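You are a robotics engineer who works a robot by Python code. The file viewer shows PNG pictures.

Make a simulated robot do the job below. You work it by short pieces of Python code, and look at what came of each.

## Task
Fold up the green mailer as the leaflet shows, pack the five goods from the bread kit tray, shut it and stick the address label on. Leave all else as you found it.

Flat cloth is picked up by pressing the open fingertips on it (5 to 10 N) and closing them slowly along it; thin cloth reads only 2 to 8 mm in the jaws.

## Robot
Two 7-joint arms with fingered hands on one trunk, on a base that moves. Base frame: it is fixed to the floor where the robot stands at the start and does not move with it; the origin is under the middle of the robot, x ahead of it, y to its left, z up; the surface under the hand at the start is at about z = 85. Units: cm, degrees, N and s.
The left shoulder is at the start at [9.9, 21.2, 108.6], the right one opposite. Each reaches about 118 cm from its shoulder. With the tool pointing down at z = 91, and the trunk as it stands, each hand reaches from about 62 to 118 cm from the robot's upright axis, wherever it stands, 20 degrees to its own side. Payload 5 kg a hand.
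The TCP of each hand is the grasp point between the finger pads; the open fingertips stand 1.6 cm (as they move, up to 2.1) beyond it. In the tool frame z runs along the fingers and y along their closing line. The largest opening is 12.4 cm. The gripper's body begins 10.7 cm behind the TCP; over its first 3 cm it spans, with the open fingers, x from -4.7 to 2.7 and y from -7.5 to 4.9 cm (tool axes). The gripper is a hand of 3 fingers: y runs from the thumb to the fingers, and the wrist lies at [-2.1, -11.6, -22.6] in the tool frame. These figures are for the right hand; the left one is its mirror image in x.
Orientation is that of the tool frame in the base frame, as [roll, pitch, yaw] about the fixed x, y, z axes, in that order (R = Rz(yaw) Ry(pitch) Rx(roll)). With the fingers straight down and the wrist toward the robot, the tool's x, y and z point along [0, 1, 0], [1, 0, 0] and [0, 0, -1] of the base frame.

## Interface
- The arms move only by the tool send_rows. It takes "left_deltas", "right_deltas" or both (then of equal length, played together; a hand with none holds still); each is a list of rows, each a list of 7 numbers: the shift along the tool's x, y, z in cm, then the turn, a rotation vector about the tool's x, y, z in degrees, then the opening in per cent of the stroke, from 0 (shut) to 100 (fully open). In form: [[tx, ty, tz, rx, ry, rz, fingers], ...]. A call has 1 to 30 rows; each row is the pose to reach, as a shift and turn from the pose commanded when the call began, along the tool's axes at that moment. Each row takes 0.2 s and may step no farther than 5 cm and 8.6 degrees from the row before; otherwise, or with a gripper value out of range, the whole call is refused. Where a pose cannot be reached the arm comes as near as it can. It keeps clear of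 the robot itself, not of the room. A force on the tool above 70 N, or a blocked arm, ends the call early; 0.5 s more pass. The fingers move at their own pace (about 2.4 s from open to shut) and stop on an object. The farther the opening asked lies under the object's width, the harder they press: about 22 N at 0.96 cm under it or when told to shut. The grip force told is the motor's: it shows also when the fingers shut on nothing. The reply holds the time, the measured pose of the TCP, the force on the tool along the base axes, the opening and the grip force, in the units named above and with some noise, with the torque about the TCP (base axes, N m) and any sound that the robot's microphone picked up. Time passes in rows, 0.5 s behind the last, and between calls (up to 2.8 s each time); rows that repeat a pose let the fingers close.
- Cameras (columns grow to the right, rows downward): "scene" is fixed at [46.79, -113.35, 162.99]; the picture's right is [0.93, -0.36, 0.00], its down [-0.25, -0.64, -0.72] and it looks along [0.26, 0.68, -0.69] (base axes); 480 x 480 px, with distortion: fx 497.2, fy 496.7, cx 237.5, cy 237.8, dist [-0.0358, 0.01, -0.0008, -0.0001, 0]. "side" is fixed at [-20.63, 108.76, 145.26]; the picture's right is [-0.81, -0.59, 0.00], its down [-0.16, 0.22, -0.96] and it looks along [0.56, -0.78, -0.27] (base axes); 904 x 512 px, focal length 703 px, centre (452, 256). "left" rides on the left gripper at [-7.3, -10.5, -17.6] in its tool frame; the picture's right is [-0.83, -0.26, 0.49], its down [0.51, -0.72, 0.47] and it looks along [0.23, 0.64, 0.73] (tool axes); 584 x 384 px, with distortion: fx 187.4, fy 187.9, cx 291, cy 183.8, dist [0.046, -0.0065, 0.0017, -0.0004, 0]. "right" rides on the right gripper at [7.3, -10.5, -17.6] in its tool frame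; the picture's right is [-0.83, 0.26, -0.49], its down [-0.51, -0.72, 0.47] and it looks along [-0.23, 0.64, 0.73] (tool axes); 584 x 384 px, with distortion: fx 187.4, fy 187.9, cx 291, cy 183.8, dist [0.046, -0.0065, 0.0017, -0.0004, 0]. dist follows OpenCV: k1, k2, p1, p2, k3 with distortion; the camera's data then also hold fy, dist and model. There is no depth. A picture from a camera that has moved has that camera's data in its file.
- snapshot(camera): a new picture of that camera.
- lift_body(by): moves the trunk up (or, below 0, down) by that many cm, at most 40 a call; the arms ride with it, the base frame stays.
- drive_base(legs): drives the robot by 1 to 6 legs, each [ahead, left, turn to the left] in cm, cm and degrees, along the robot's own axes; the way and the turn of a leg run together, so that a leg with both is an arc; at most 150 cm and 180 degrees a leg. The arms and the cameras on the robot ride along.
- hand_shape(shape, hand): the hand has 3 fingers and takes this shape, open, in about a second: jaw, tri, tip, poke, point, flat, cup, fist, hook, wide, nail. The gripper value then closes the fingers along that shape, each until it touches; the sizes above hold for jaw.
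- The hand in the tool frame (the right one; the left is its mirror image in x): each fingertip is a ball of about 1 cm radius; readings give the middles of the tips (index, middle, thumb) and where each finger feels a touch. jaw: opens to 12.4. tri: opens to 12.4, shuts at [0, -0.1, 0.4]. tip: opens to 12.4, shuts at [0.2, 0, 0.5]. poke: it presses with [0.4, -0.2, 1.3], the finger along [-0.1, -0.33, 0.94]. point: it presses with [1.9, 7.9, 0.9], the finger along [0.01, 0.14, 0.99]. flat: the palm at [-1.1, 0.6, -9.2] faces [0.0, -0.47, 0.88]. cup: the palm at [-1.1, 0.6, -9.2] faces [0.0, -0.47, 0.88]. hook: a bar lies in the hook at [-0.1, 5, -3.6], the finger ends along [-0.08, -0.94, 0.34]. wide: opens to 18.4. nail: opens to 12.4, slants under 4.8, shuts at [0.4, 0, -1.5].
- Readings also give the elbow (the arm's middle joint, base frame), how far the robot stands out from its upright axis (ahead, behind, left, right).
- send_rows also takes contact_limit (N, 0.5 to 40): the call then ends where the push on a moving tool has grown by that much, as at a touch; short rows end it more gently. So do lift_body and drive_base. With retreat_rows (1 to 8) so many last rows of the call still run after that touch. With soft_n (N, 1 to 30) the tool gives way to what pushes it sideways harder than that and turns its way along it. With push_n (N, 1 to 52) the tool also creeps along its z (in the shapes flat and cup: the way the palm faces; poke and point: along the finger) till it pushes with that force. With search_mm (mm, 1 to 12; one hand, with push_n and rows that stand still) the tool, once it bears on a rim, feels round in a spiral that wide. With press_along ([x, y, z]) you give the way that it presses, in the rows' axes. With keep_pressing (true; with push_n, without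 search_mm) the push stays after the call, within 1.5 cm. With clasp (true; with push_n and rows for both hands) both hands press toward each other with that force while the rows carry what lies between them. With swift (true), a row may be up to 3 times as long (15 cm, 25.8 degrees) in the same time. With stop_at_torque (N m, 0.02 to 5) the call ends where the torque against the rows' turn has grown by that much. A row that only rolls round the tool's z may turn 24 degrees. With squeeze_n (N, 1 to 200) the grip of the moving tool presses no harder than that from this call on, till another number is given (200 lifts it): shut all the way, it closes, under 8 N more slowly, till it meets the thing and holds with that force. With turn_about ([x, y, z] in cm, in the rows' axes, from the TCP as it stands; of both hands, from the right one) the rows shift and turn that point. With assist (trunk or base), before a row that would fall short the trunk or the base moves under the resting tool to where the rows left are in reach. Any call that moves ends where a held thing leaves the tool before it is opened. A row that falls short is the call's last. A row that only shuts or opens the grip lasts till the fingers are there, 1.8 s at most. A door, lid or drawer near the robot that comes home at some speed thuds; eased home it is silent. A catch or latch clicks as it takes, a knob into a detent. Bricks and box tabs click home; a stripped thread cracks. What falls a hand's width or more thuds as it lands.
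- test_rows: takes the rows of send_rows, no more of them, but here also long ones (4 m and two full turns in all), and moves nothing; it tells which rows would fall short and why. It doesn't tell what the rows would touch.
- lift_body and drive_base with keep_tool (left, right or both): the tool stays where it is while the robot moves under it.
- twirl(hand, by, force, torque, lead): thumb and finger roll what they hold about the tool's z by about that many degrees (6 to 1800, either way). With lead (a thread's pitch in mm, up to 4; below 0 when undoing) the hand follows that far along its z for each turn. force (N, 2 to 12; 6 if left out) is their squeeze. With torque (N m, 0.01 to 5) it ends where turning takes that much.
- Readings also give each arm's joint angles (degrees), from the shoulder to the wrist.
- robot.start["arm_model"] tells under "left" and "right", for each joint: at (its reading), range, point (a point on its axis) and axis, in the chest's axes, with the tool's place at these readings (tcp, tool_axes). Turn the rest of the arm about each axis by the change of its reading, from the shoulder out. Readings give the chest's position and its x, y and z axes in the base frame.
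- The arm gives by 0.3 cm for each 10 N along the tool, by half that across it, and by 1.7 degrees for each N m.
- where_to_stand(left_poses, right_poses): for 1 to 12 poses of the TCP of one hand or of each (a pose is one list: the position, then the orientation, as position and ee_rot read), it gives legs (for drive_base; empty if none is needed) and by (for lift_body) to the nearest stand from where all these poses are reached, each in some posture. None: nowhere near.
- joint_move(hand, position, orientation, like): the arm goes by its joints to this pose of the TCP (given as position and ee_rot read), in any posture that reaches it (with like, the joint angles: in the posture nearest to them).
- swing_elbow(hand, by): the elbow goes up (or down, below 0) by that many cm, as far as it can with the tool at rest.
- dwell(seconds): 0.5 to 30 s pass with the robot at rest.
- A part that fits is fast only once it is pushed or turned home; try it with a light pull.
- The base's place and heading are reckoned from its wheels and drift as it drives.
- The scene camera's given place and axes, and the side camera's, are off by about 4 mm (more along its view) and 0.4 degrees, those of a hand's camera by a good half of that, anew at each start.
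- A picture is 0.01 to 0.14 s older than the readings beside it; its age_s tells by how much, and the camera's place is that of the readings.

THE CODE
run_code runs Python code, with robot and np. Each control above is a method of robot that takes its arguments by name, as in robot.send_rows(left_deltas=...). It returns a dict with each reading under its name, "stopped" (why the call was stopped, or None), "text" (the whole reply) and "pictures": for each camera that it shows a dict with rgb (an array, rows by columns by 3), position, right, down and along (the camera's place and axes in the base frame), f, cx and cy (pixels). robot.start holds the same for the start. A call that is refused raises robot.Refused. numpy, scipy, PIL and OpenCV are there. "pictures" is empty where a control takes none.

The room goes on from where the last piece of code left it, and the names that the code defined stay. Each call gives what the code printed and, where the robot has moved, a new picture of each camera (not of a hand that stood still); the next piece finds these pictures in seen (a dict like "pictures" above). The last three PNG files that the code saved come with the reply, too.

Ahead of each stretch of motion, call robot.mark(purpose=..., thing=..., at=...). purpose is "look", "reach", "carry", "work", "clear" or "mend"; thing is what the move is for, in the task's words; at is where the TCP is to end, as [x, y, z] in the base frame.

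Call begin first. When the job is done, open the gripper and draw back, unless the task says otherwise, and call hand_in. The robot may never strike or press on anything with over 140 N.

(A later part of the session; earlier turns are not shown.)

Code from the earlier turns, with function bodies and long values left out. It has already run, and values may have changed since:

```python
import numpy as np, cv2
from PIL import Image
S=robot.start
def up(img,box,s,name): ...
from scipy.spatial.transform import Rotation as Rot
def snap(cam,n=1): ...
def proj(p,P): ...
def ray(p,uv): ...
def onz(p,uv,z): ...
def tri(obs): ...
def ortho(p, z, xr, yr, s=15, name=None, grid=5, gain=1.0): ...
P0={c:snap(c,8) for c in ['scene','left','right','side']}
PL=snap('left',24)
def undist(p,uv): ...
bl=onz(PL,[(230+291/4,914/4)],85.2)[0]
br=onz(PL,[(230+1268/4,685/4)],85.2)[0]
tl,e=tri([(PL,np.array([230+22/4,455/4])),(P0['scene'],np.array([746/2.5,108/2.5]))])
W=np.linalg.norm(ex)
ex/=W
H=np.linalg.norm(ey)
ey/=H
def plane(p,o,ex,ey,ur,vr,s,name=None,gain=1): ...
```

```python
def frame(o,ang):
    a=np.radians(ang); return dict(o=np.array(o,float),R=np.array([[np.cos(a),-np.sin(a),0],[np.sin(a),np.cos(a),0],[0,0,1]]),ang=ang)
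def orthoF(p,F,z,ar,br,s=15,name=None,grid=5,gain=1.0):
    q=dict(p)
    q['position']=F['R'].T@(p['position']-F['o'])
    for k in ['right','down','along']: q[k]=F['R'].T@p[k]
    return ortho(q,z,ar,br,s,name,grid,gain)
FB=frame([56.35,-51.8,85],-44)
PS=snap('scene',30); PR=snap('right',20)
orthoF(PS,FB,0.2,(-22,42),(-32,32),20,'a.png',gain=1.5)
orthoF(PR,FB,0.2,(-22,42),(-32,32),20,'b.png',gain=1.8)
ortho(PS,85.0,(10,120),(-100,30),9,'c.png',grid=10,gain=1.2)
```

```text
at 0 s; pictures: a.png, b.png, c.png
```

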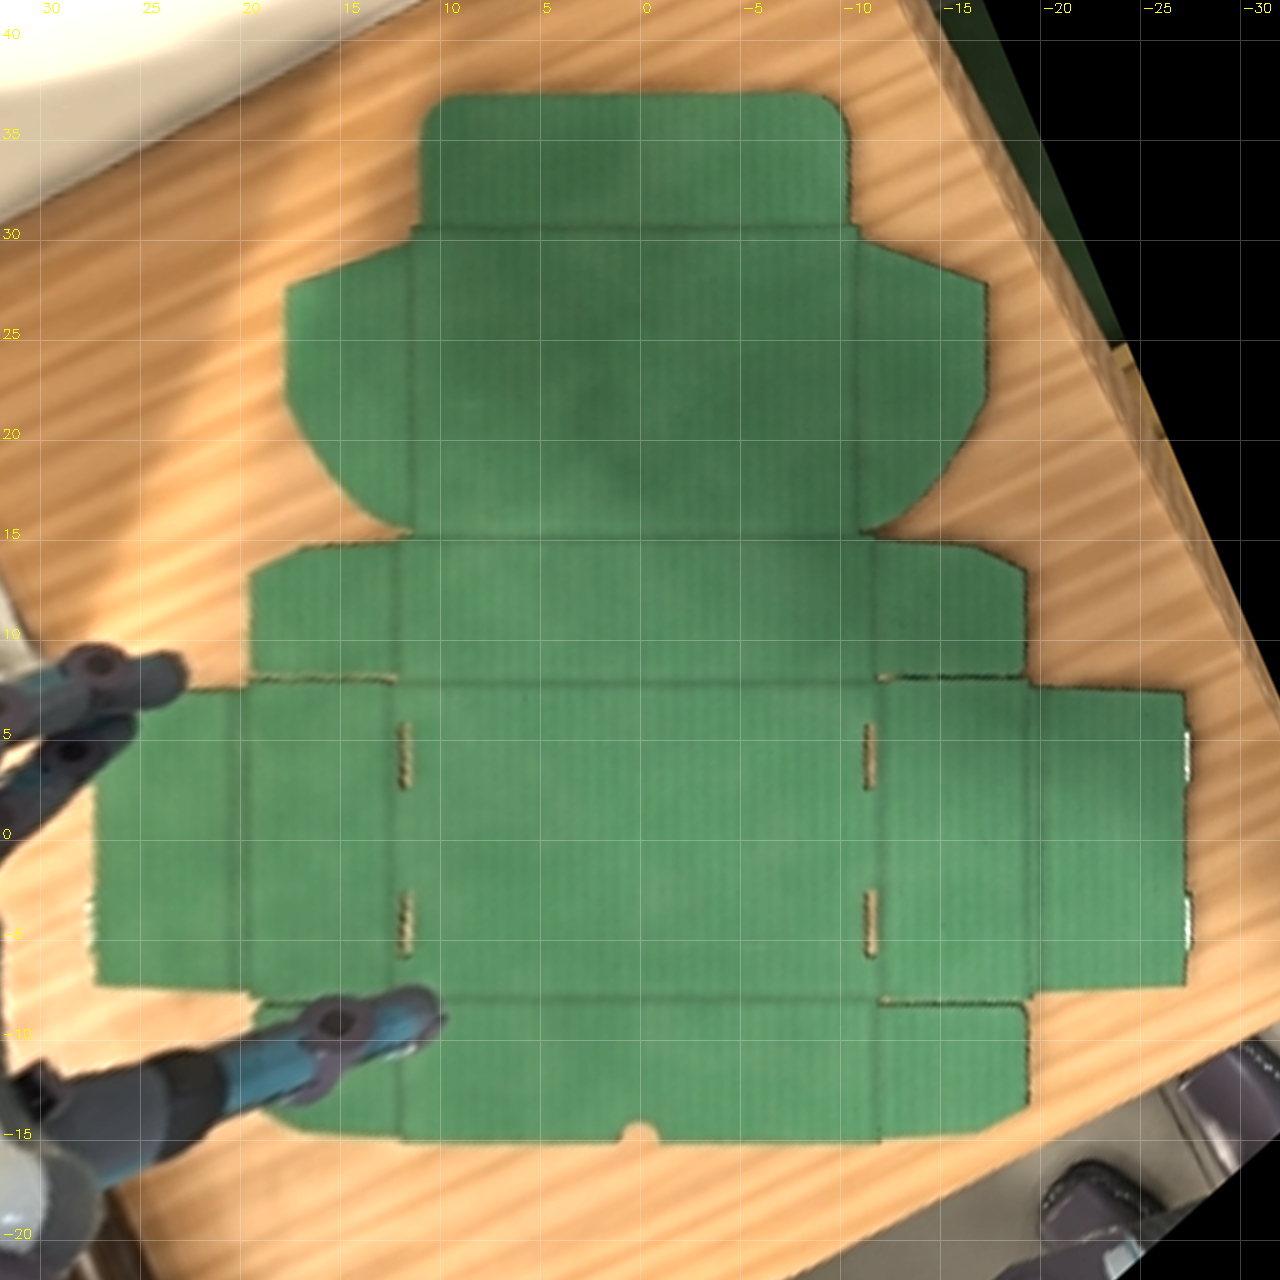

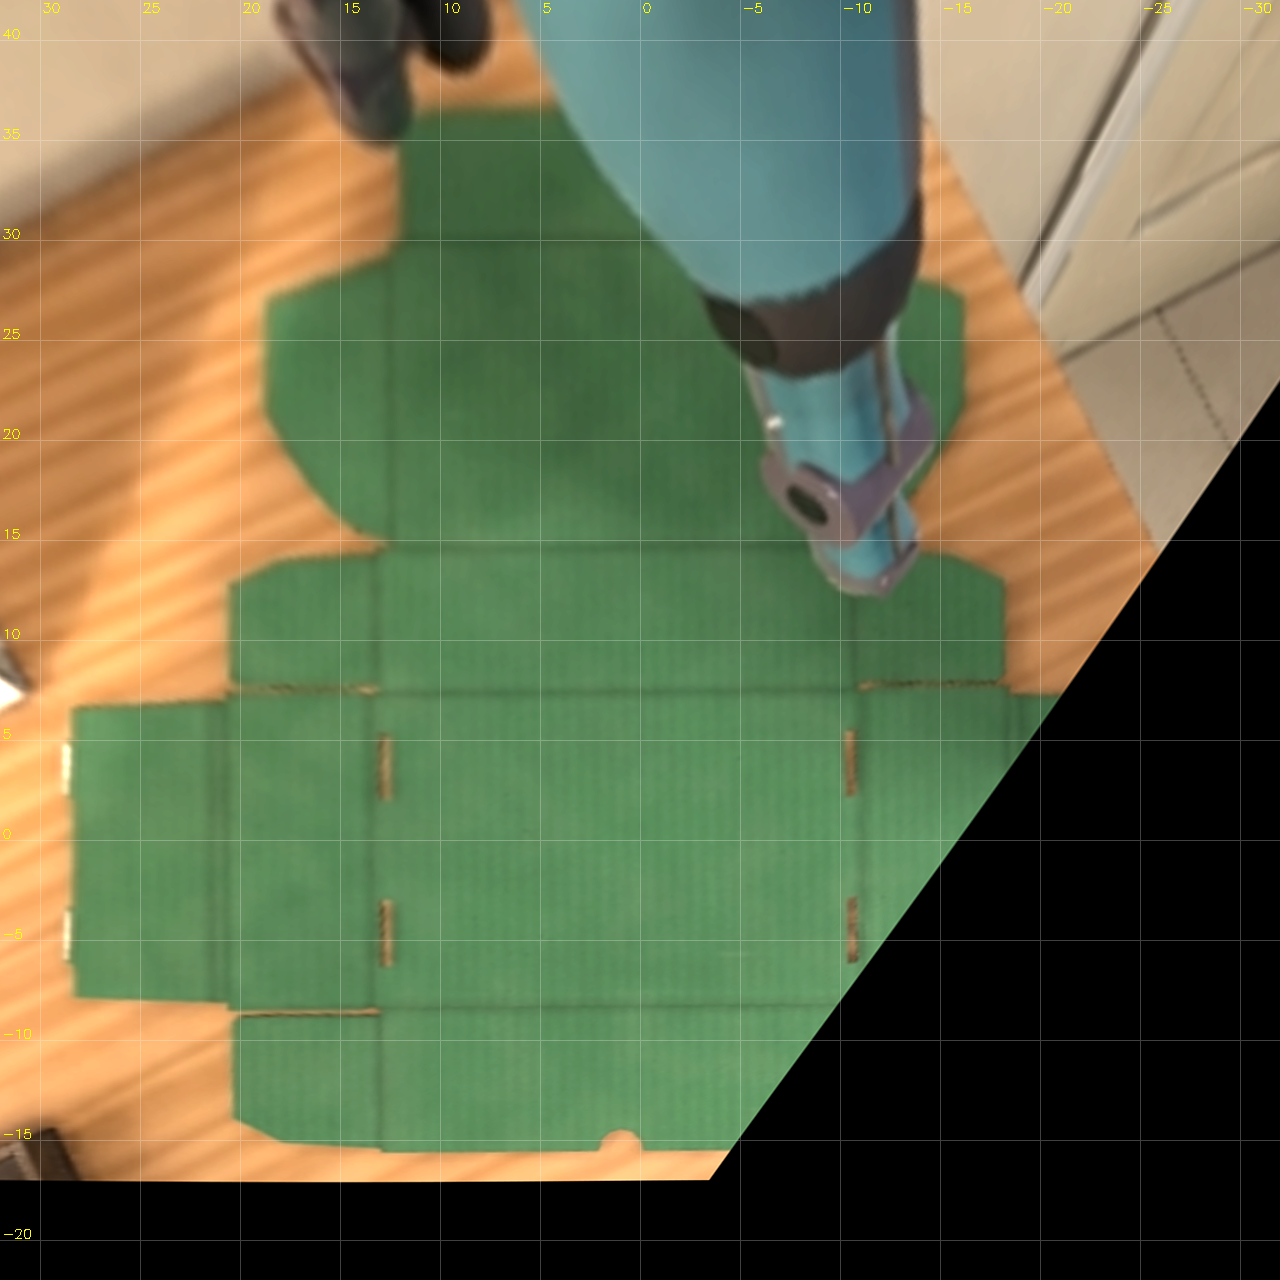

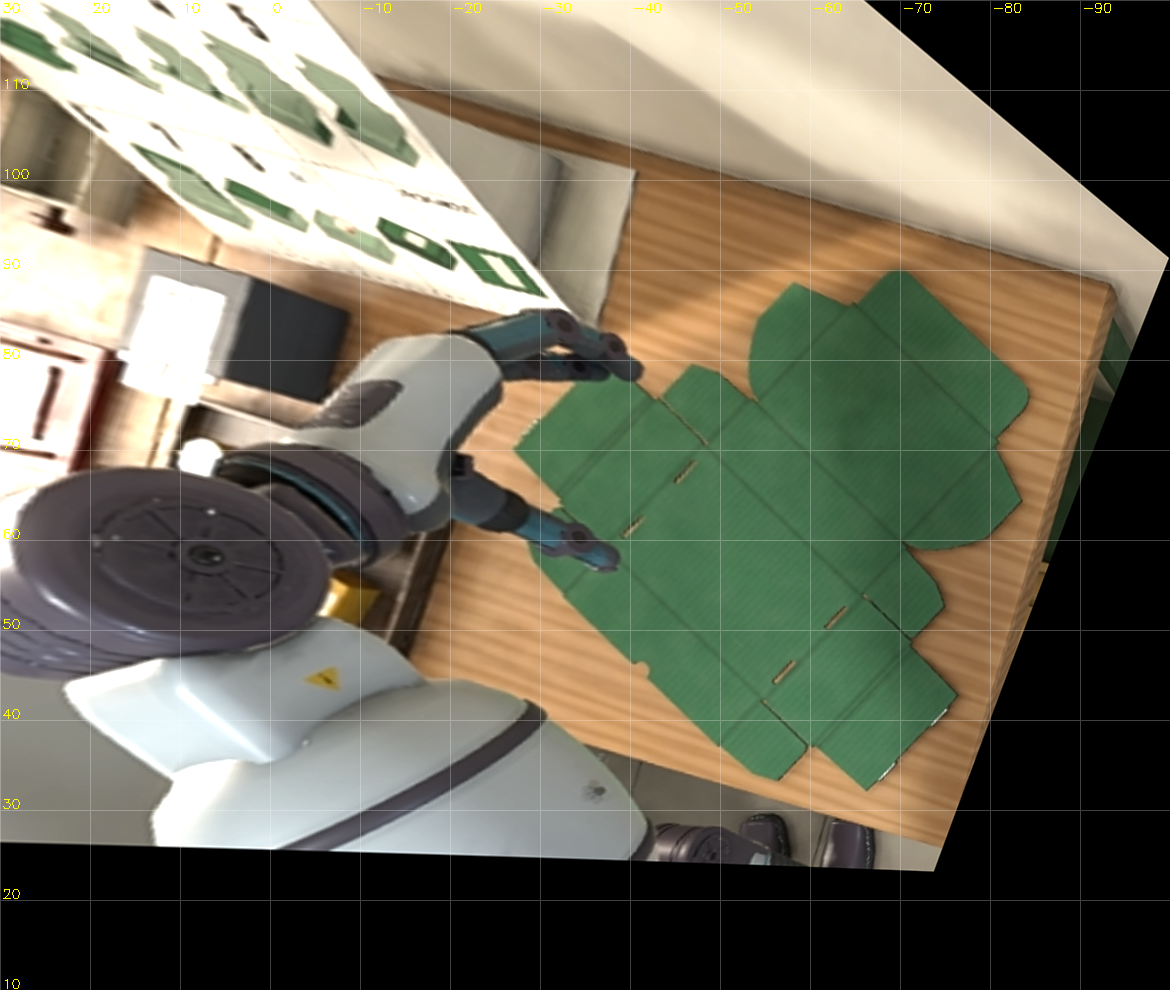

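```python
AM=S['arm_model']
def rotv(ax,deg): return Rot.from_rotvec(np.asarray(ax,float)/np.linalg.norm(ax)*np.radians(deg)).as_matrix()
def chest(r): return np.array(r['chest position']),np.array(r['chest axes']).T
def fk_chest(h,q):
    m=AM[h]; R=np.eye(3); t=np.zeros(3); pts=[]; axs=[]
    for i in range(7):
        p=R@np.array(m['point'][i])+t; ax=R@np.array(m['axis'][i]); pts.append(p); axs.append(ax/np.linalg.norm(ax))
        Ri=rotv(ax,q[i]-m['at'][i]); R=Ri@R; t=Ri@(t-p)+p
    return R@np.array(m['tcp'])+t, R@np.array(m['tool_axes']).T, np.array(pts), np.array(axs)
def fk(h,q,ch):
    c,C=ch; p,R,pts,axs=fk_chest(h,q); return c+C@p, C@R, c+pts@C.T, axs@C.T
for h in ['left','right']:
    p,R,pts,axs=fk(h,S[h+'_joint angles'],chest(S)); print(p.round(2),R.round(3).tolist()); print(pts.round(1))
def eul(R): return Rot.from_matrix(R).as_euler('xyz',degrees=True)
def mat(e): return Rot.from_euler('xyz',e,degrees=True).as_matrix()
RD=np.array([[0,1,0],[1,0,0],[0,0,-1.]]).T
def Rx(d):return rotv([1,0,0],d)
def Ry(d):return rotv([0,1,0],d)
def Rz(d):return rotv([0,0,1],d)
def Bp(p,F=None):
    F=F or FB; return F['o']+F['R']@np.array(p,float)
def BR(R,F=None):
    F=F or FB; return F['R']@R
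def pose6(p,R): return list(map(float,Bp(p)))+list(map(float,eul(BR(R))))
Lp=[pose6([0,3,1],Rz(-45)@RD),pose6([-15,4,1],Ry(-25)@RD),pose6([0,25,1],Rz(-80)@RD),pose6([0,11,3],Rz(-90)@RD),pose6([20,15,3],Rz(-70)@RD)]
Rp=[pose6([0,-3,1],Rz(45)@RD),pose6([-15,-4,1],Ry(-25)@RD),pose6([0,-25,1],Rz(80)@RD),pose6([0,-11,3],Rz(90)@RD),pose6([20,-15,3],Rz(70)@RD)]
r=robot.where_to_stand(left_poses=Lp,right_poses=Rp); print(r)
```

```text
[ 82.68  -0.52 108.73] [[-0.0, 1.0, -0.0], [1.0, 0.0, -0.001], [-0.001, -0.0, -1.0]]
[[  9.9  12.7 108.7]
 [  9.9  21.1 108.7]
 [ 23.5  24.2 105.3]
 [ 56.3  29.2  99.9]
 [ 63.4  20.8 109.5]
 [ 71.1   1.6 131.3]
 [ 74.4   1.6 126.9]]
[ 62.   -60.02 109.87] [[0.0, 1.0, -0.0], [1.0, -0.0, 0.0], [0.0, -0.0, -1.0]]
[[  9.9 -12.9 108.7]
 [  9.9 -21.3 108.7]
 [  9.9 -35.6 108.5]
 [ 12.9 -69.1 109.9]
 [ 25.5 -69.3 117.4]
 [ 50.4 -62.2 132.4]
 [ 53.7 -62.2 128. ]]
{'stopped': None, 'text': 'legs: [[7.5, -15.0, 0.0], [0.0, 0.0, -30.0]]\nby: 20.0', 'legs': [[7.5, -15.0, 0.0], [0.0, 0.0, -30.0]], 'by': 20.0, 'pictures': {}}
at 0 s; pictures: scene, side
```

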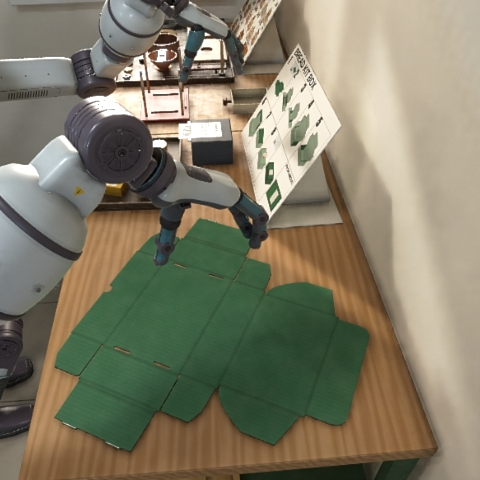

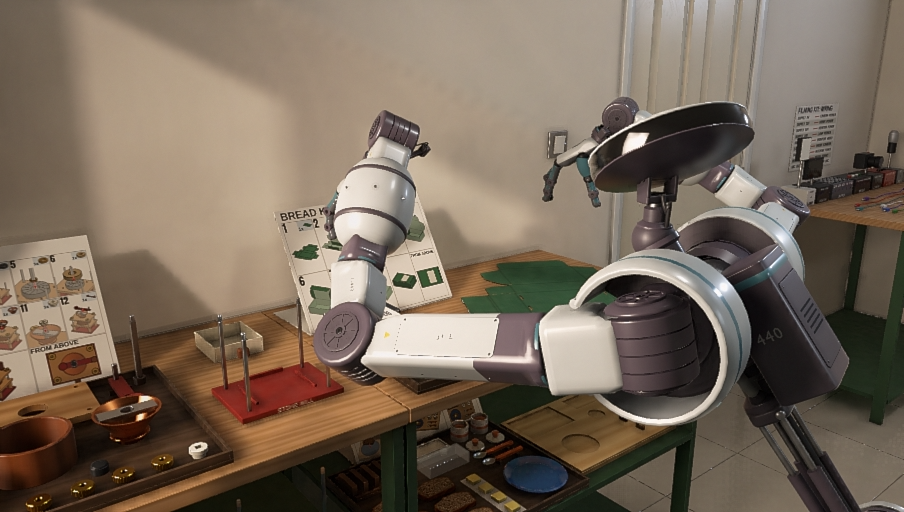

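```python
def tryD(D):
    F=frame([D,-0.46,85],0.2)
    def p6(p,R): return list(map(float,Bp(p,F)))+list(map(float,eul(BR(R,F))))
    Lp=[p6([0,3,1],Rz(-45)@RD),p6([-15,4,1],Ry(-25)@RD),p6([0,27,1],Rz(-80)@RD),p6([0,11,3],Rz(-90)@RD),p6([20,15,3],Rz(-70)@RD),p6([11,20,1],Rz(-90)@Ry(-25)@RD),p6([-8,15,5],RD)]
    Rp=[p6([0,-3,1],Rz(45)@RD),p6([-15,-4,1],Ry(-25)@RD),p6([0,-27,1],Rz(80)@RD),p6([0,-11,3],Rz(90)@RD),p6([20,-15,3],Rz(70)@RD),p6([11,-20,1],Rz(90)@Ry(-25)@RD),p6([-8,-15,5],RD)]
    return robot.where_to_stand(left_poses=Lp,right_poses=Rp)['text']
for D in [60,65,70,76]: print(D,tryD(D))
```

```text
60 legs: []
by: 20.0
65 legs: [[30.0, 37.5, 0.0]]
by: 20.0
70 legs: [[7.5, 0.0, 0.0]]
by: 20.0
76 legs: [[15.0, 0.0, 0.0]]
by: 20.0
at 0 s; pictures: scene, side
```

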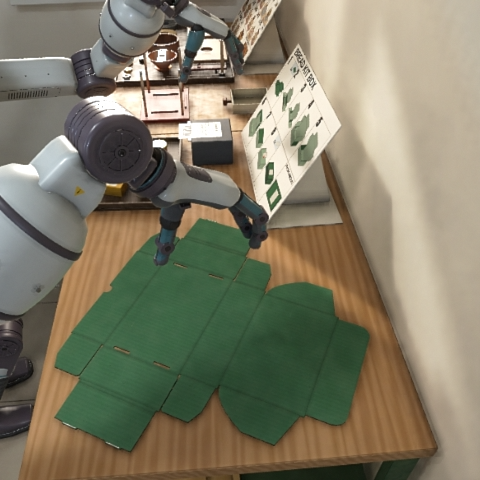

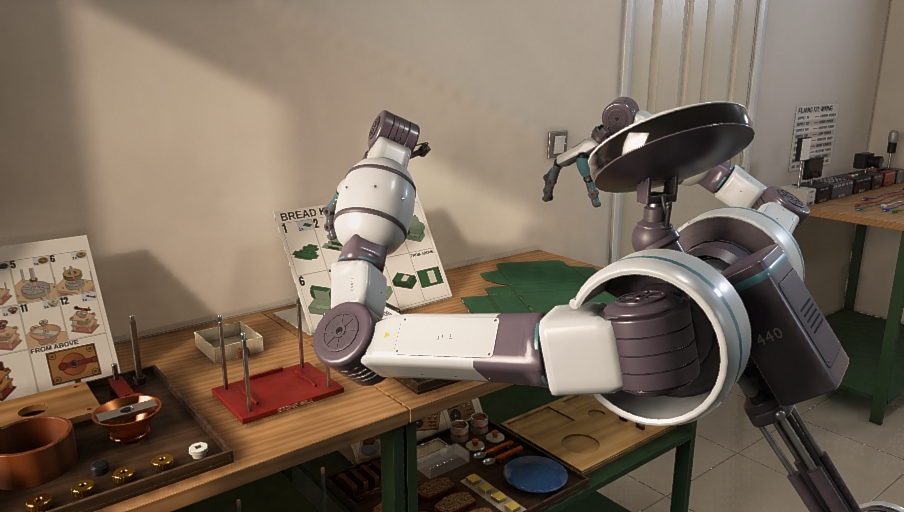

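```python
robot.mark(purpose='reach',thing='green mailer',at=[62.1,-60.0,110.0])
r=robot.lift_body(by=20,keep_tool='both'); print(r['text']); LAST=r
```

```text
clock: 3.7
left_position: [82.68, -0.42, 108.49]
left_ee_rot: [-180.0, -0.1, 90.0]
left_wrist_force: [0.4, 0.3, -0.1]
left_torque: [0.01, 0.04, -0.01]
left_width: 12.36
left_gripper_force: 0.2
left_shape: jaw
left_fingertips: [[-0.87, 7.1, 0.37], [1.63, 7.23, 0.5], [0.01, -7.22, 0.22]]
left_joint angles: [86.2, 17.3, -47.7, 94.1, 30.7, -99.1, 47.3]
left_elbow: [48.73, 32.69, 109.56]
right_position: [62.03, -59.98, 109.84]
right_ee_rot: [180.0, 0.0, 90.0]
right_wrist_force: [0.0, 0.4, 0.3]
right_torque: [-0.04, -0.02, -0.01]
right_width: 12.38
right_gripper_force: 0.0
right_shape: jaw
right_fingertips: [[0.95, 7.02, 0.49], [-1.63, 7.22, 0.49], [0.01, -7.14, 0.17]]
right_joint angles: [23.7, 74.2, 18.5, 107.2, 71.8, -76.1, 12.0]
right_elbow: [9.54, -67.39, 116.21]
trunk travel left (down, up): [-47.5, 8.8]
robot x, y, heading: [0.06, -0.46, 0.2]
stands out: [92.3, 26.0, 41.9, 75.5]
chest position: [4.14, 0.11, 128.97]
chest axes: [[0.9187, 0.0, -0.3949], [0.0, 1.0, 0.0], [0.3949, 0.0, 0.9187]]
at 4 s; pictures: scene, side
```

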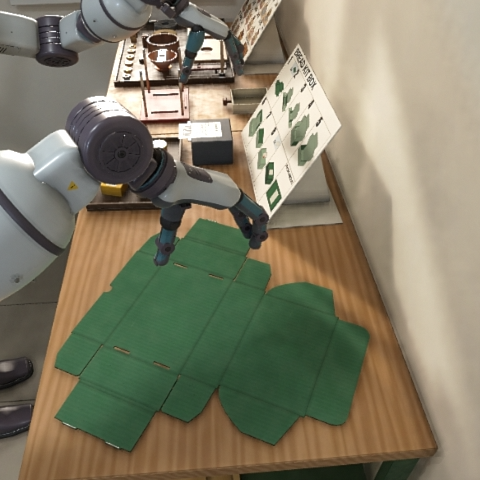

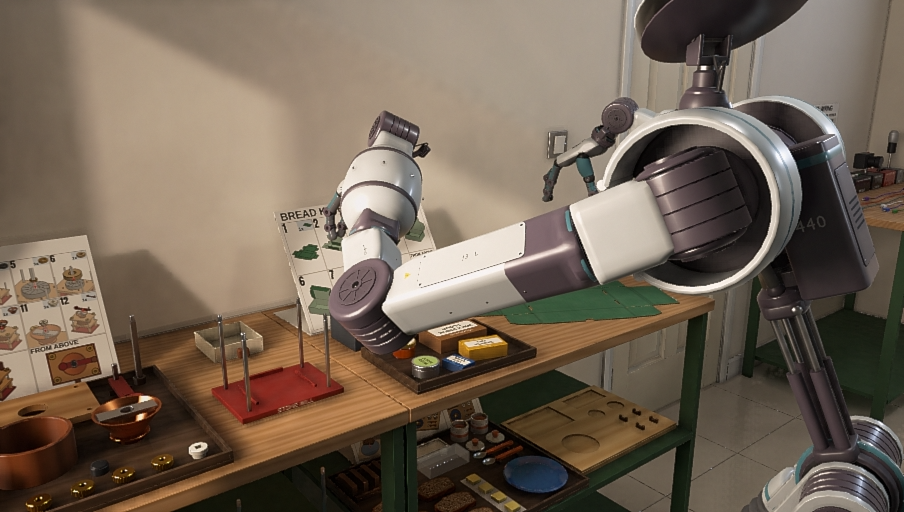

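```python
Ps=snap('side',12); up(Ps['rgb'],(350,290,560,410),6,'a.png')
up(Ps['rgb'],(600,200,904,512),3,'b.png')
def ik(h,p,R,q0,ch,qpref=None,it=80,elb=None):
    q=np.array(q0,float); lim=np.array(AM[h]['range'])
    for k in range(it):
        pp,RR,pts,axs=fk(h,q,ch)
        e=np.r_[p-pp,Rot.from_matrix(R@RR.T).as_rotvec()*30]
        J=np.vstack([np.cross(axs,pp-pts).T,axs.T*30])
        Jp=J.T@np.linalg.inv(J@J.T+4*np.eye(6))
        dq=Jp@e
        if qpref is not None and k<it-15:
            N=np.eye(7)-np.linalg.pinv(J)@J; dq+=N@np.radians(qpref-q)*0.2
        m=np.abs(dq).max()
        if m>0.25:dq*=0.25/m
        q=np.clip(q+np.degrees(dq),lim[:,0],lim[:,1])
        if qpref is None and np.linalg.norm(e)<0.01:break
    pp,RR,pts,axs=fk(h,q,ch)
    return q,np.linalg.norm(p-pp),np.degrees(np.linalg.norm(Rot.from_matrix(R@RR.T).as_rotvec())),pts
ch=chest(LAST)
tests=[([0,-3,1],Rz(45)@RD),([-15,-4,1],Ry(-30)@RD),([0,-27,1],Rz(80)@RD),([0,-11,3],Rz(90)@RD),([20,-15,3],Rz(70)@RD),([11,-20,1],Rz(90)@Ry(-25)@RD),([22,-18,1],Rz(90)@Ry(-25)@RD),([-8,-15,5],RD),([-8,-18,1],Ry(-30)@RD),([8,-15,20],Rz(90)@Ry(-30)@RD),([8,0,28],Ry(-30)@RD),([0,-3,1],RD)]
for D in [60,65,70]:
    F=frame([D,0,85],0); print('D',D)
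    for p,R in tests:
        q,ep,er,pts=ik('right',Bp(p,F),R,[45,45,30,95,50,-70,0],ch,qpref=np.array([45,45,20,90,50,-60,0]))
        print(p,q.round(0),round(ep,1),round(er,1),'elbow',pts[3].round(0))
```

```text
D 60
[0, -3, 1] [ 43.  23. -29. 121.  36. -86.  -1.] 0.0 0.0 elbow [ 24. -38.  87.]
[-15, -4, 1] [-14. -12. -21. 142. -27. -41.   4.] 0.0 0.0 elbow [-19. -10.  89.]
[0, -27, 1] [ 41.  41. -11. 108.  77. -91. -52.] 0.0 0.0 elbow [ 20. -52.  94.]
[0, -11, 3] [ 50.  30. -25. 110.  72. -94. -46.] 0.0 0.0 elbow [ 28. -44.  92.]
[20, -15, 3] [ 63.  21. -21.  82.  60. -89. -47.] 0.0 0.0 elbow [ 38. -37.  96.]
[11, -20, 1] [ 52.  22.  -3.  81.  85. -99. -74.] 0.0 0.0 elbow [ 30. -38.  91.]
[22, -18, 1] [  67.   14.   -3.   57.   76. -100.  -83.] 0.0 0.0 elbow [ 40. -33.  97.]
[-8, -15, 5] [  29.   23.  -19.  140.    9. -103.   30.] 0.0 0.0 elbow [ 14. -38.  84.]
[-8, -18, 1] [ -1.   1.  -2. 141.  -2. -50.   2.] 0.0 0.0 elbow [-10. -22.  83.]
[8, -15, 20] [ 57.  22.  -3.  97.  94. -99. -51.] 0.0 0.0 elbow [ 34. -39.  93.]
[8, 0, 28] [ 55.   3. -31. 131. -15. -98.  25.] 0.0 0.0 elbow [ 34. -22.  89.]
[0, -3, 1] [ 37.  10. -29. 124.  -3. -99.  30.] 0.0 0.0 elbow [ 20. -27.  83.]
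D 65
[0, -3, 1] [ 47.  21. -29. 113.  37. -84.  -4.] 0.0 0.0 elbow [ 27. -37.  88.]
[-15, -4, 1] [ -4.  -8. -21. 139. -28. -48.  10.] 0.0 0.0 elbow [-12. -13.  85.]
[0, -27, 1] [ 47.  37. -13. 100.  75. -93. -55.] 0.0 0.0 elbow [ 25. -49.  94.]
[0, -11, 3] [ 54.  27. -24. 102.  71. -95. -50.] 0.0 0.0 elbow [ 31. -41.  93.]
[20, -15, 3] [ 69.  17. -19.  71.  58. -89. -52.] 0.0 0.0 elbow [ 41. -34.  98.]
[11, -20, 1] [  58.   19.   -3.   71.   81. -100.  -78.] 0.0 0.0 elbow [ 35. -36.  93.]
[22, -18, 1] [  76.   11.    1.   40.   69. -100.  -91.] 0.0 0.0 elbow [ 45. -31. 103.]
[-8, -15, 5] [  34.   22.  -19.  134.   10. -102.   29.] 0.0 0.0 elbow [ 18. -38.  85.]
[-8, -18, 1] [  6.   3.  -3. 136.  -3. -52.   5.] 0.0 0.0 elbow [ -5. -23.  81.]
[8, -15, 20] [  63.   19.   -3.   88.   91. -101.  -56.] 0.0 0.0 elbow [ 37. -37.  95.]
[8, 0, 28] [ 58.   3. -29. 124. -13. -94.  25.] 0.0 0.0 elbow [ 36. -22.  90.]
[0, -3, 1] [ 41.   9. -28. 118.  -1. -97.  29.] 0.0 0.0 elbow [ 24. -27.  84.]
D 70
[0, -3, 1] [ 51.  19. -28. 106.  38. -83.  -7.] 0.0 0.0 elbow [ 30. -35.  89.]
[-15, -4, 1] [  5.  -6. -20. 134. -27. -52.  13.] 0.0 0.0 elbow [ -6. -15.  82.]
[0, -27, 1] [ 52.  33. -14.  92.  72. -94. -58.] 0.0 0.0 elbow [ 29. -46.  95.]
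[0, -11, 3] [ 59.  23. -24.  93.  69. -96. -54.] 0.0 0.0 elbow [ 34. -39.  94.]
[20, -15, 3] [ 75.  13. -17.  58.  55. -87. -59.] 0.0 0.0 elbow [ 45. -31. 102.]
[11, -20, 1] [  65.   16.   -2.   59.   77. -101.  -83.] 0.0 0.0 elbow [ 40. -34.  96.]
[22, -18, 1] [  89.    9.   12.   15.   53.  -96. -103.] 1.1 0.8 elbow [ 50. -29. 112.]
[-8, -15, 5] [  39.   21.  -19.  127.   11. -100.   28.] 0.0 0.0 elbow [ 21. -37.  86.]
[-8, -18, 1] [ 13.   4.  -4. 131.  -3. -54.   7.] 0.0 0.0 elbow [  1. -24.  81.]
[8, -15, 20] [  68.   16.   -3.   77.   87. -103.  -60.] 0.0 0.0 elbow [ 41. -34.  98.]
[8, 0, 28] [ 60.   2. -27. 117. -11. -89.  25.] 0.0 0.0 elbow [ 37. -21.  92.]
[0, -3, 1] [ 46.   8. -27. 111.   0. -94.  28.] 0.0 0.0 elbow [ 27. -26.  85.]
at 4 s; pictures: a.png, b.png
```

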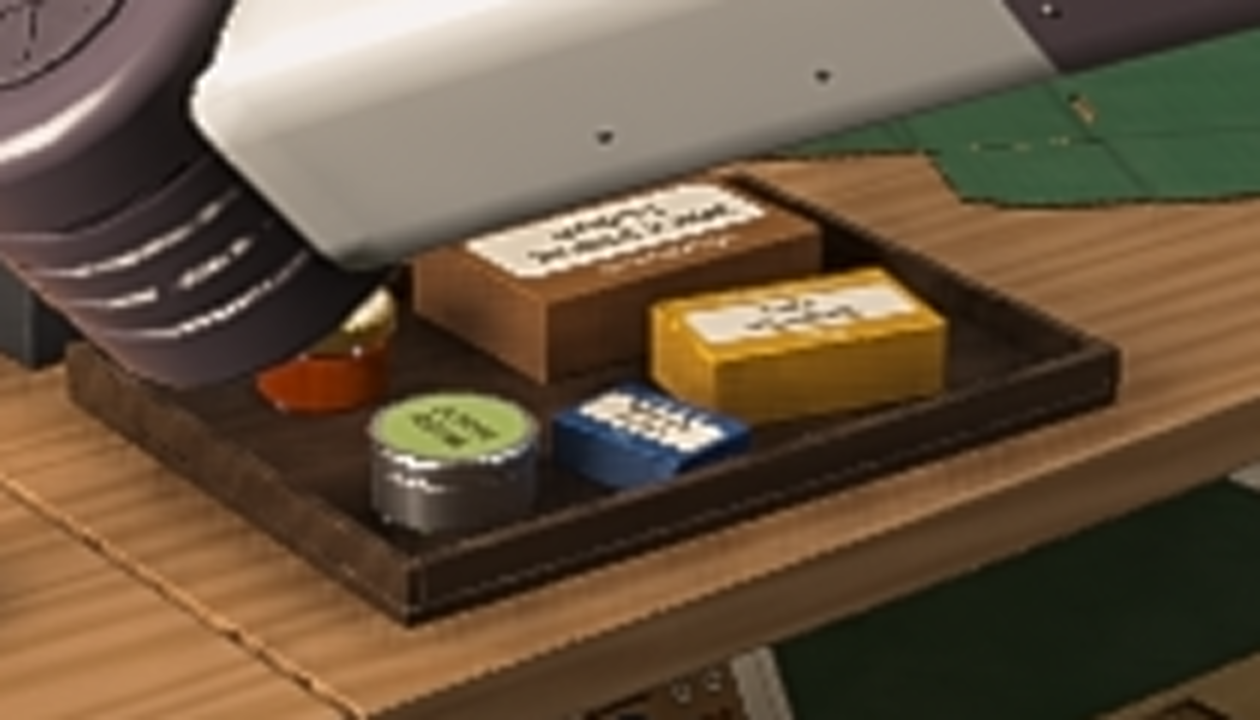

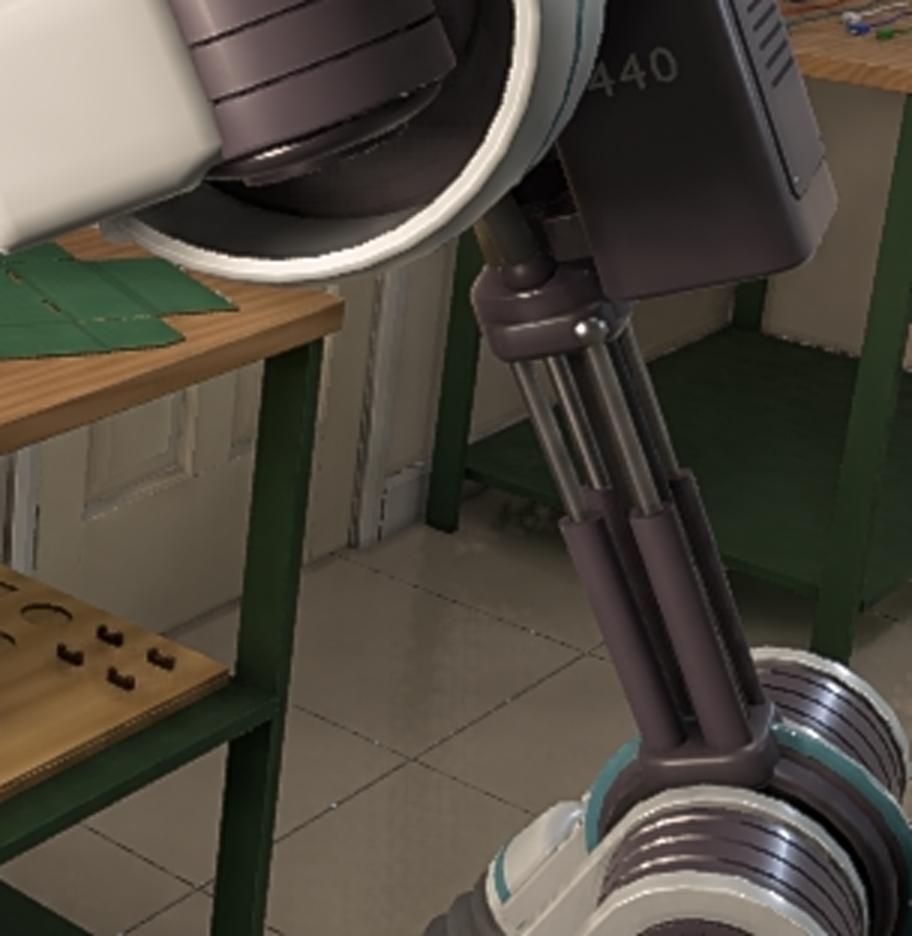

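```python
def ik_e(h,p,R,q0,ch,ez,it=120):
    q=np.array(q0,float); lim=np.array(AM[h]['range'])
    for k in range(it):
        pp,RR,pts,axs=fk(h,q,ch)
        e=np.r_[p-pp,Rot.from_matrix(R@RR.T).as_rotvec()*30]
        J=np.vstack([np.cross(axs,pp-pts).T,axs.T*30])
        dq=J.T@np.linalg.solve(J@J.T+2*np.eye(6),e)
        if k<it-15:
            n=np.linalg.svd(J)[2][-1]
            Je=np.r_[np.cross(axs[:3],pts[3]-pts[:3])[:,2],0,0,0,0]
            g=Je@n; dq+=n*np.clip(0.5*(ez-pts[3][2])*g/(g*g+20),-0.1,0.1)
        m=np.abs(dq).max()
        if m>0.25:dq*=0.25/m
        q=np.clip(q+np.degrees(dq),lim[:,0],lim[:,1])
    pp,RR,pts,axs=fk(h,q,ch)
    return q,np.linalg.norm(p-pp),np.degrees(np.linalg.norm(Rot.from_matrix(R@RR.T).as_rotvec())),pts
for D in [64,68]:
    F=frame([D,0,85],0); print('D',D)
    for p,R in tests:
        q,ep,er,pts=ik_e('right',Bp(p,F),R,[45,45,-30,95,30,-70,0],ch,112)
        print(p,q.round(0),round(ep,1),round(er,1),'elbow',pts[3].round(0),'wrist',pts[5].round(0))
```

```text
D 64
[0, -3, 1] [ 86.  45. -82. 115.  50. -54.  30.] 0.0 0.0 elbow [ 38. -53. 112.] wrist [ 57. -13. 109.]
[-15, -4, 1] [  93.   34. -123.  139.  -16. -108.  113.] 0.0 0.0 elbow [ 44. -45. 112.] wrist [ 28.  -6. 100.]
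[0, -27, 1] [ 70.  61. -58. 101.  98. -62. -53.] 0.0 0.0 elbow [ 26. -61. 112.] wrist [ 64. -39. 109.]
[0, -11, 3] [ 83.  49. -71. 103.  95. -62. -45.] 0.0 0.0 elbow [ 36. -55. 112.] wrist [ 66. -23. 111.]
[20, -15, 3] [ 88.  37. -68.  73.  94. -62. -44.] 0.0 0.0 elbow [ 43. -47. 112.] wrist [ 82. -27. 111.]
[11, -20, 1] [ 84.  48. -75.  73. 138. -63. -90.] 0.0 0.0 elbow [ 37. -54. 112.] wrist [ 77. -40. 102.]
[22, -18, 1] [ 90.  32. -74.  44. 138. -74. -96.] 0.0 0.0 elbow [ 45. -43. 112.] wrist [ 88. -38. 102.]
[-8, -15, 5] [ 78.  57. -75. 135.  30. -84.  77.] 0.0 0.0 elbow [ 30. -59. 112.] wrist [ 44. -17. 113.]
[-8, -18, 1] [ 75.  62. -97. 137. -22. -77.  99.] 0.0 0.0 elbow [ 26. -62. 112.] wrist [ 35. -20. 100.]
[8, -15, 20] [ 80.  50. -52.  89. 128. -67. -67.] 0.0 0.0 elbow [ 35. -56. 112.] wrist [ 74. -36. 119.]
[8, 0, 28] [ 89.  32. -66. 126.  11. -95.  70.] 0.0 0.0 elbow [ 45. -44. 112.] wrist [ 51.  -2. 127.]
[0, -3, 1] [ 89.  39. -88. 119.  30. -82.  84.] 0.0 0.0 elbow [ 42. -48. 112.] wrist [ 52.  -5. 109.]
D 68
[0, -3, 1] [ 87.  43. -81. 109.  54. -53.  25.] 0.0 0.0 elbow [ 40. -51. 112.] wrist [ 61. -13. 109.]
[-15, -4, 1] [  92.   37. -118.  136.  -15. -101.  110.] 0.0 0.0 elbow [ 43. -47. 112.] wrist [ 32.  -6. 100.]
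[0, -27, 1] [ 75.  58. -61.  95. 100. -63. -55.] 0.0 0.0 elbow [ 29. -60. 112.] wrist [ 68. -39. 109.]
[0, -11, 3] [ 85.  46. -71.  97.  97. -63. -49.] 0.0 0.0 elbow [ 38. -53. 112.] wrist [ 70. -23. 111.]
[20, -15, 3] [ 89.  32. -66.  63.  94. -64. -50.] 0.0 0.0 elbow [ 45. -44. 112.] wrist [ 86. -27. 111.]
[11, -20, 1] [ 86.  43. -75.  64. 139. -67. -92.] 0.0 0.0 elbow [ 40. -51. 112.] wrist [ 81. -40. 102.]
[22, -18, 1] [  90.   19.  -55.   21.  120.  -86. -101.] 0.0 0.0 elbow [ 49. -34. 112.] wrist [ 92. -38. 102.]
[-8, -15, 5] [ 79.  55. -74. 130.  32. -81.  74.] 0.0 0.0 elbow [ 32. -58. 112.] wrist [ 48. -17. 113.]
[-8, -18, 1] [ 76.  61. -94. 133. -19. -74.  98.] 0.0 0.0 elbow [ 27. -61. 112.] wrist [ 39. -20. 100.]
[8, -15, 20] [ 83.  45. -52.  82. 127. -70. -69.] 0.0 0.0 elbow [ 38. -53. 112.] wrist [ 78. -36. 119.]
[8, 0, 28] [ 89.  31. -65. 120.  12. -91.  68.] 0.0 0.0 elbow [ 46. -43. 112.] wrist [ 55.  -2. 127.]
[0, -3, 1] [ 89.  37. -87. 114.  32. -80.  81.] 0.0 0.0 elbow [ 43. -47. 112.] wrist [ 56.  -5. 109.]
at 4 s; pictures: none, as the robot has not moved
```

```python
robot.mark(purpose='reach',thing='green mailer',at=[68.4,-63.3,108.5])
r=robot.drive_base(legs=[[0,0,-28],[10.4,0.7,-16.2]]); print(r['text']); LAST=r
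```

```text
clock: 7.0
left_position: [67.48, -63.69, 108.73]
left_ee_rot: [180.0, 0.0, 45.6]
left_wrist_force: [-0.8, 0.3, 0.1]
left_torque: [-0.02, 0.05, -0.02]
left_width: 12.36
left_gripper_force: 0.0
left_shape: jaw
left_fingertips: [[-0.87, 7.1, 0.37], [1.63, 7.23, 0.5], [0.01, -7.22, 0.22]]
left_joint angles: [86.2, 17.3, -47.7, 94.1, 30.7, -99.2, 47.3]
left_elbow: [66.49, -16.17, 109.25]
right_position: [11.26, -91.63, 109.86]
right_ee_rot: [-180.0, 0.1, 45.5]
right_wrist_force: [1.1, 0.1, -0.1]
right_torque: [0.01, 0.0, 0.01]
right_width: 12.38
right_gripper_force: 0.0
right_shape: jaw
right_fingertips: [[0.95, 7.02, 0.49], [-1.63, 7.22, 0.49], [0.01, -7.14, 0.17]]
right_joint angles: [23.7, 74.3, 18.5, 107.1, 71.8, -76.0, 12.0]
right_elbow: [-31.65, -60.15, 116.39]
trunk travel left (down, up): [-47.2, 9.1]
robot x, y, heading: [8.8, -5.39, -44.3]
stands out: [92.3, 26.0, 41.9, 75.5]
chest position: [11.72, -8.4, 128.99]
chest axes: [[0.6565, -0.6429, -0.3946], [0.6996, 0.7145, -0.0002], [0.2821, -0.2759, 0.9189]]
at 7 s; pictures: scene, right, left, side
```

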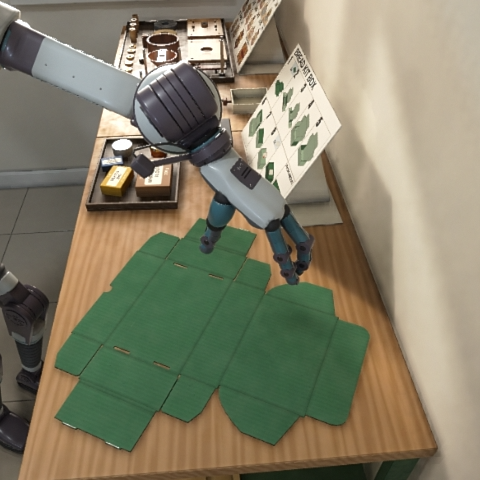

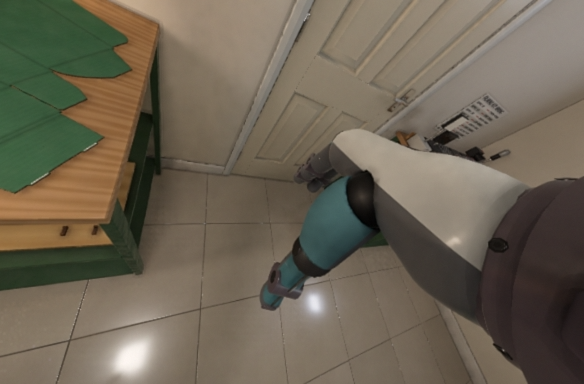

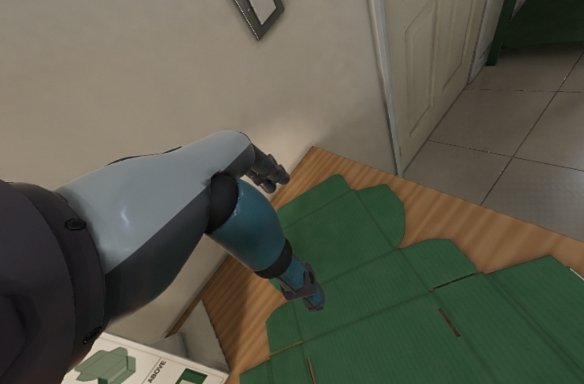

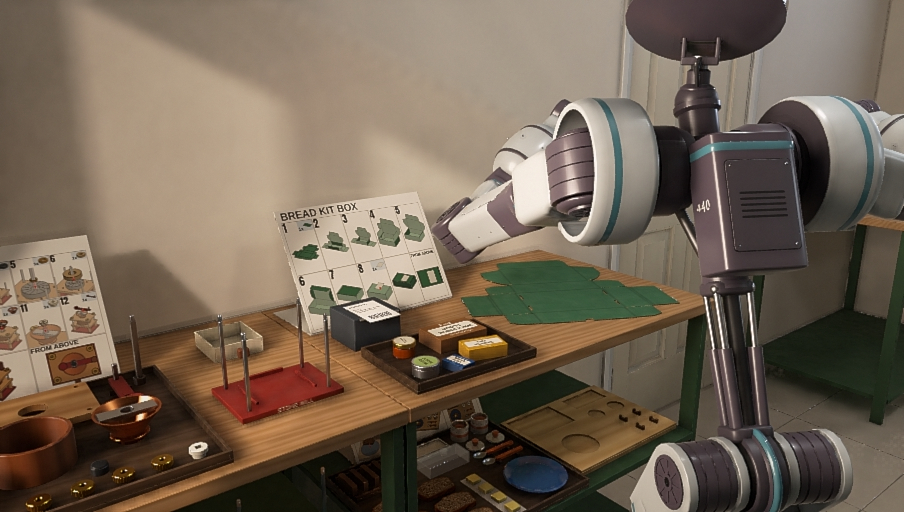

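```python
P1={c:snap(c,16) for c in ['scene','left','right','side']}
orthoF(P1['left'],FB,0.2,(-22,42),(-32,32),20,'a.png',gain=1.8)
orthoF(P1['right'],FB,0.2,(-22,42),(-32,32),20,'b.png',gain=1.5)
orthoF(P1['side'],FB,0.2,(-22,42),(-32,32),20,'c.png',gain=1.8)
```

```text
at 7 s; pictures: a.png, b.png, c.png
```

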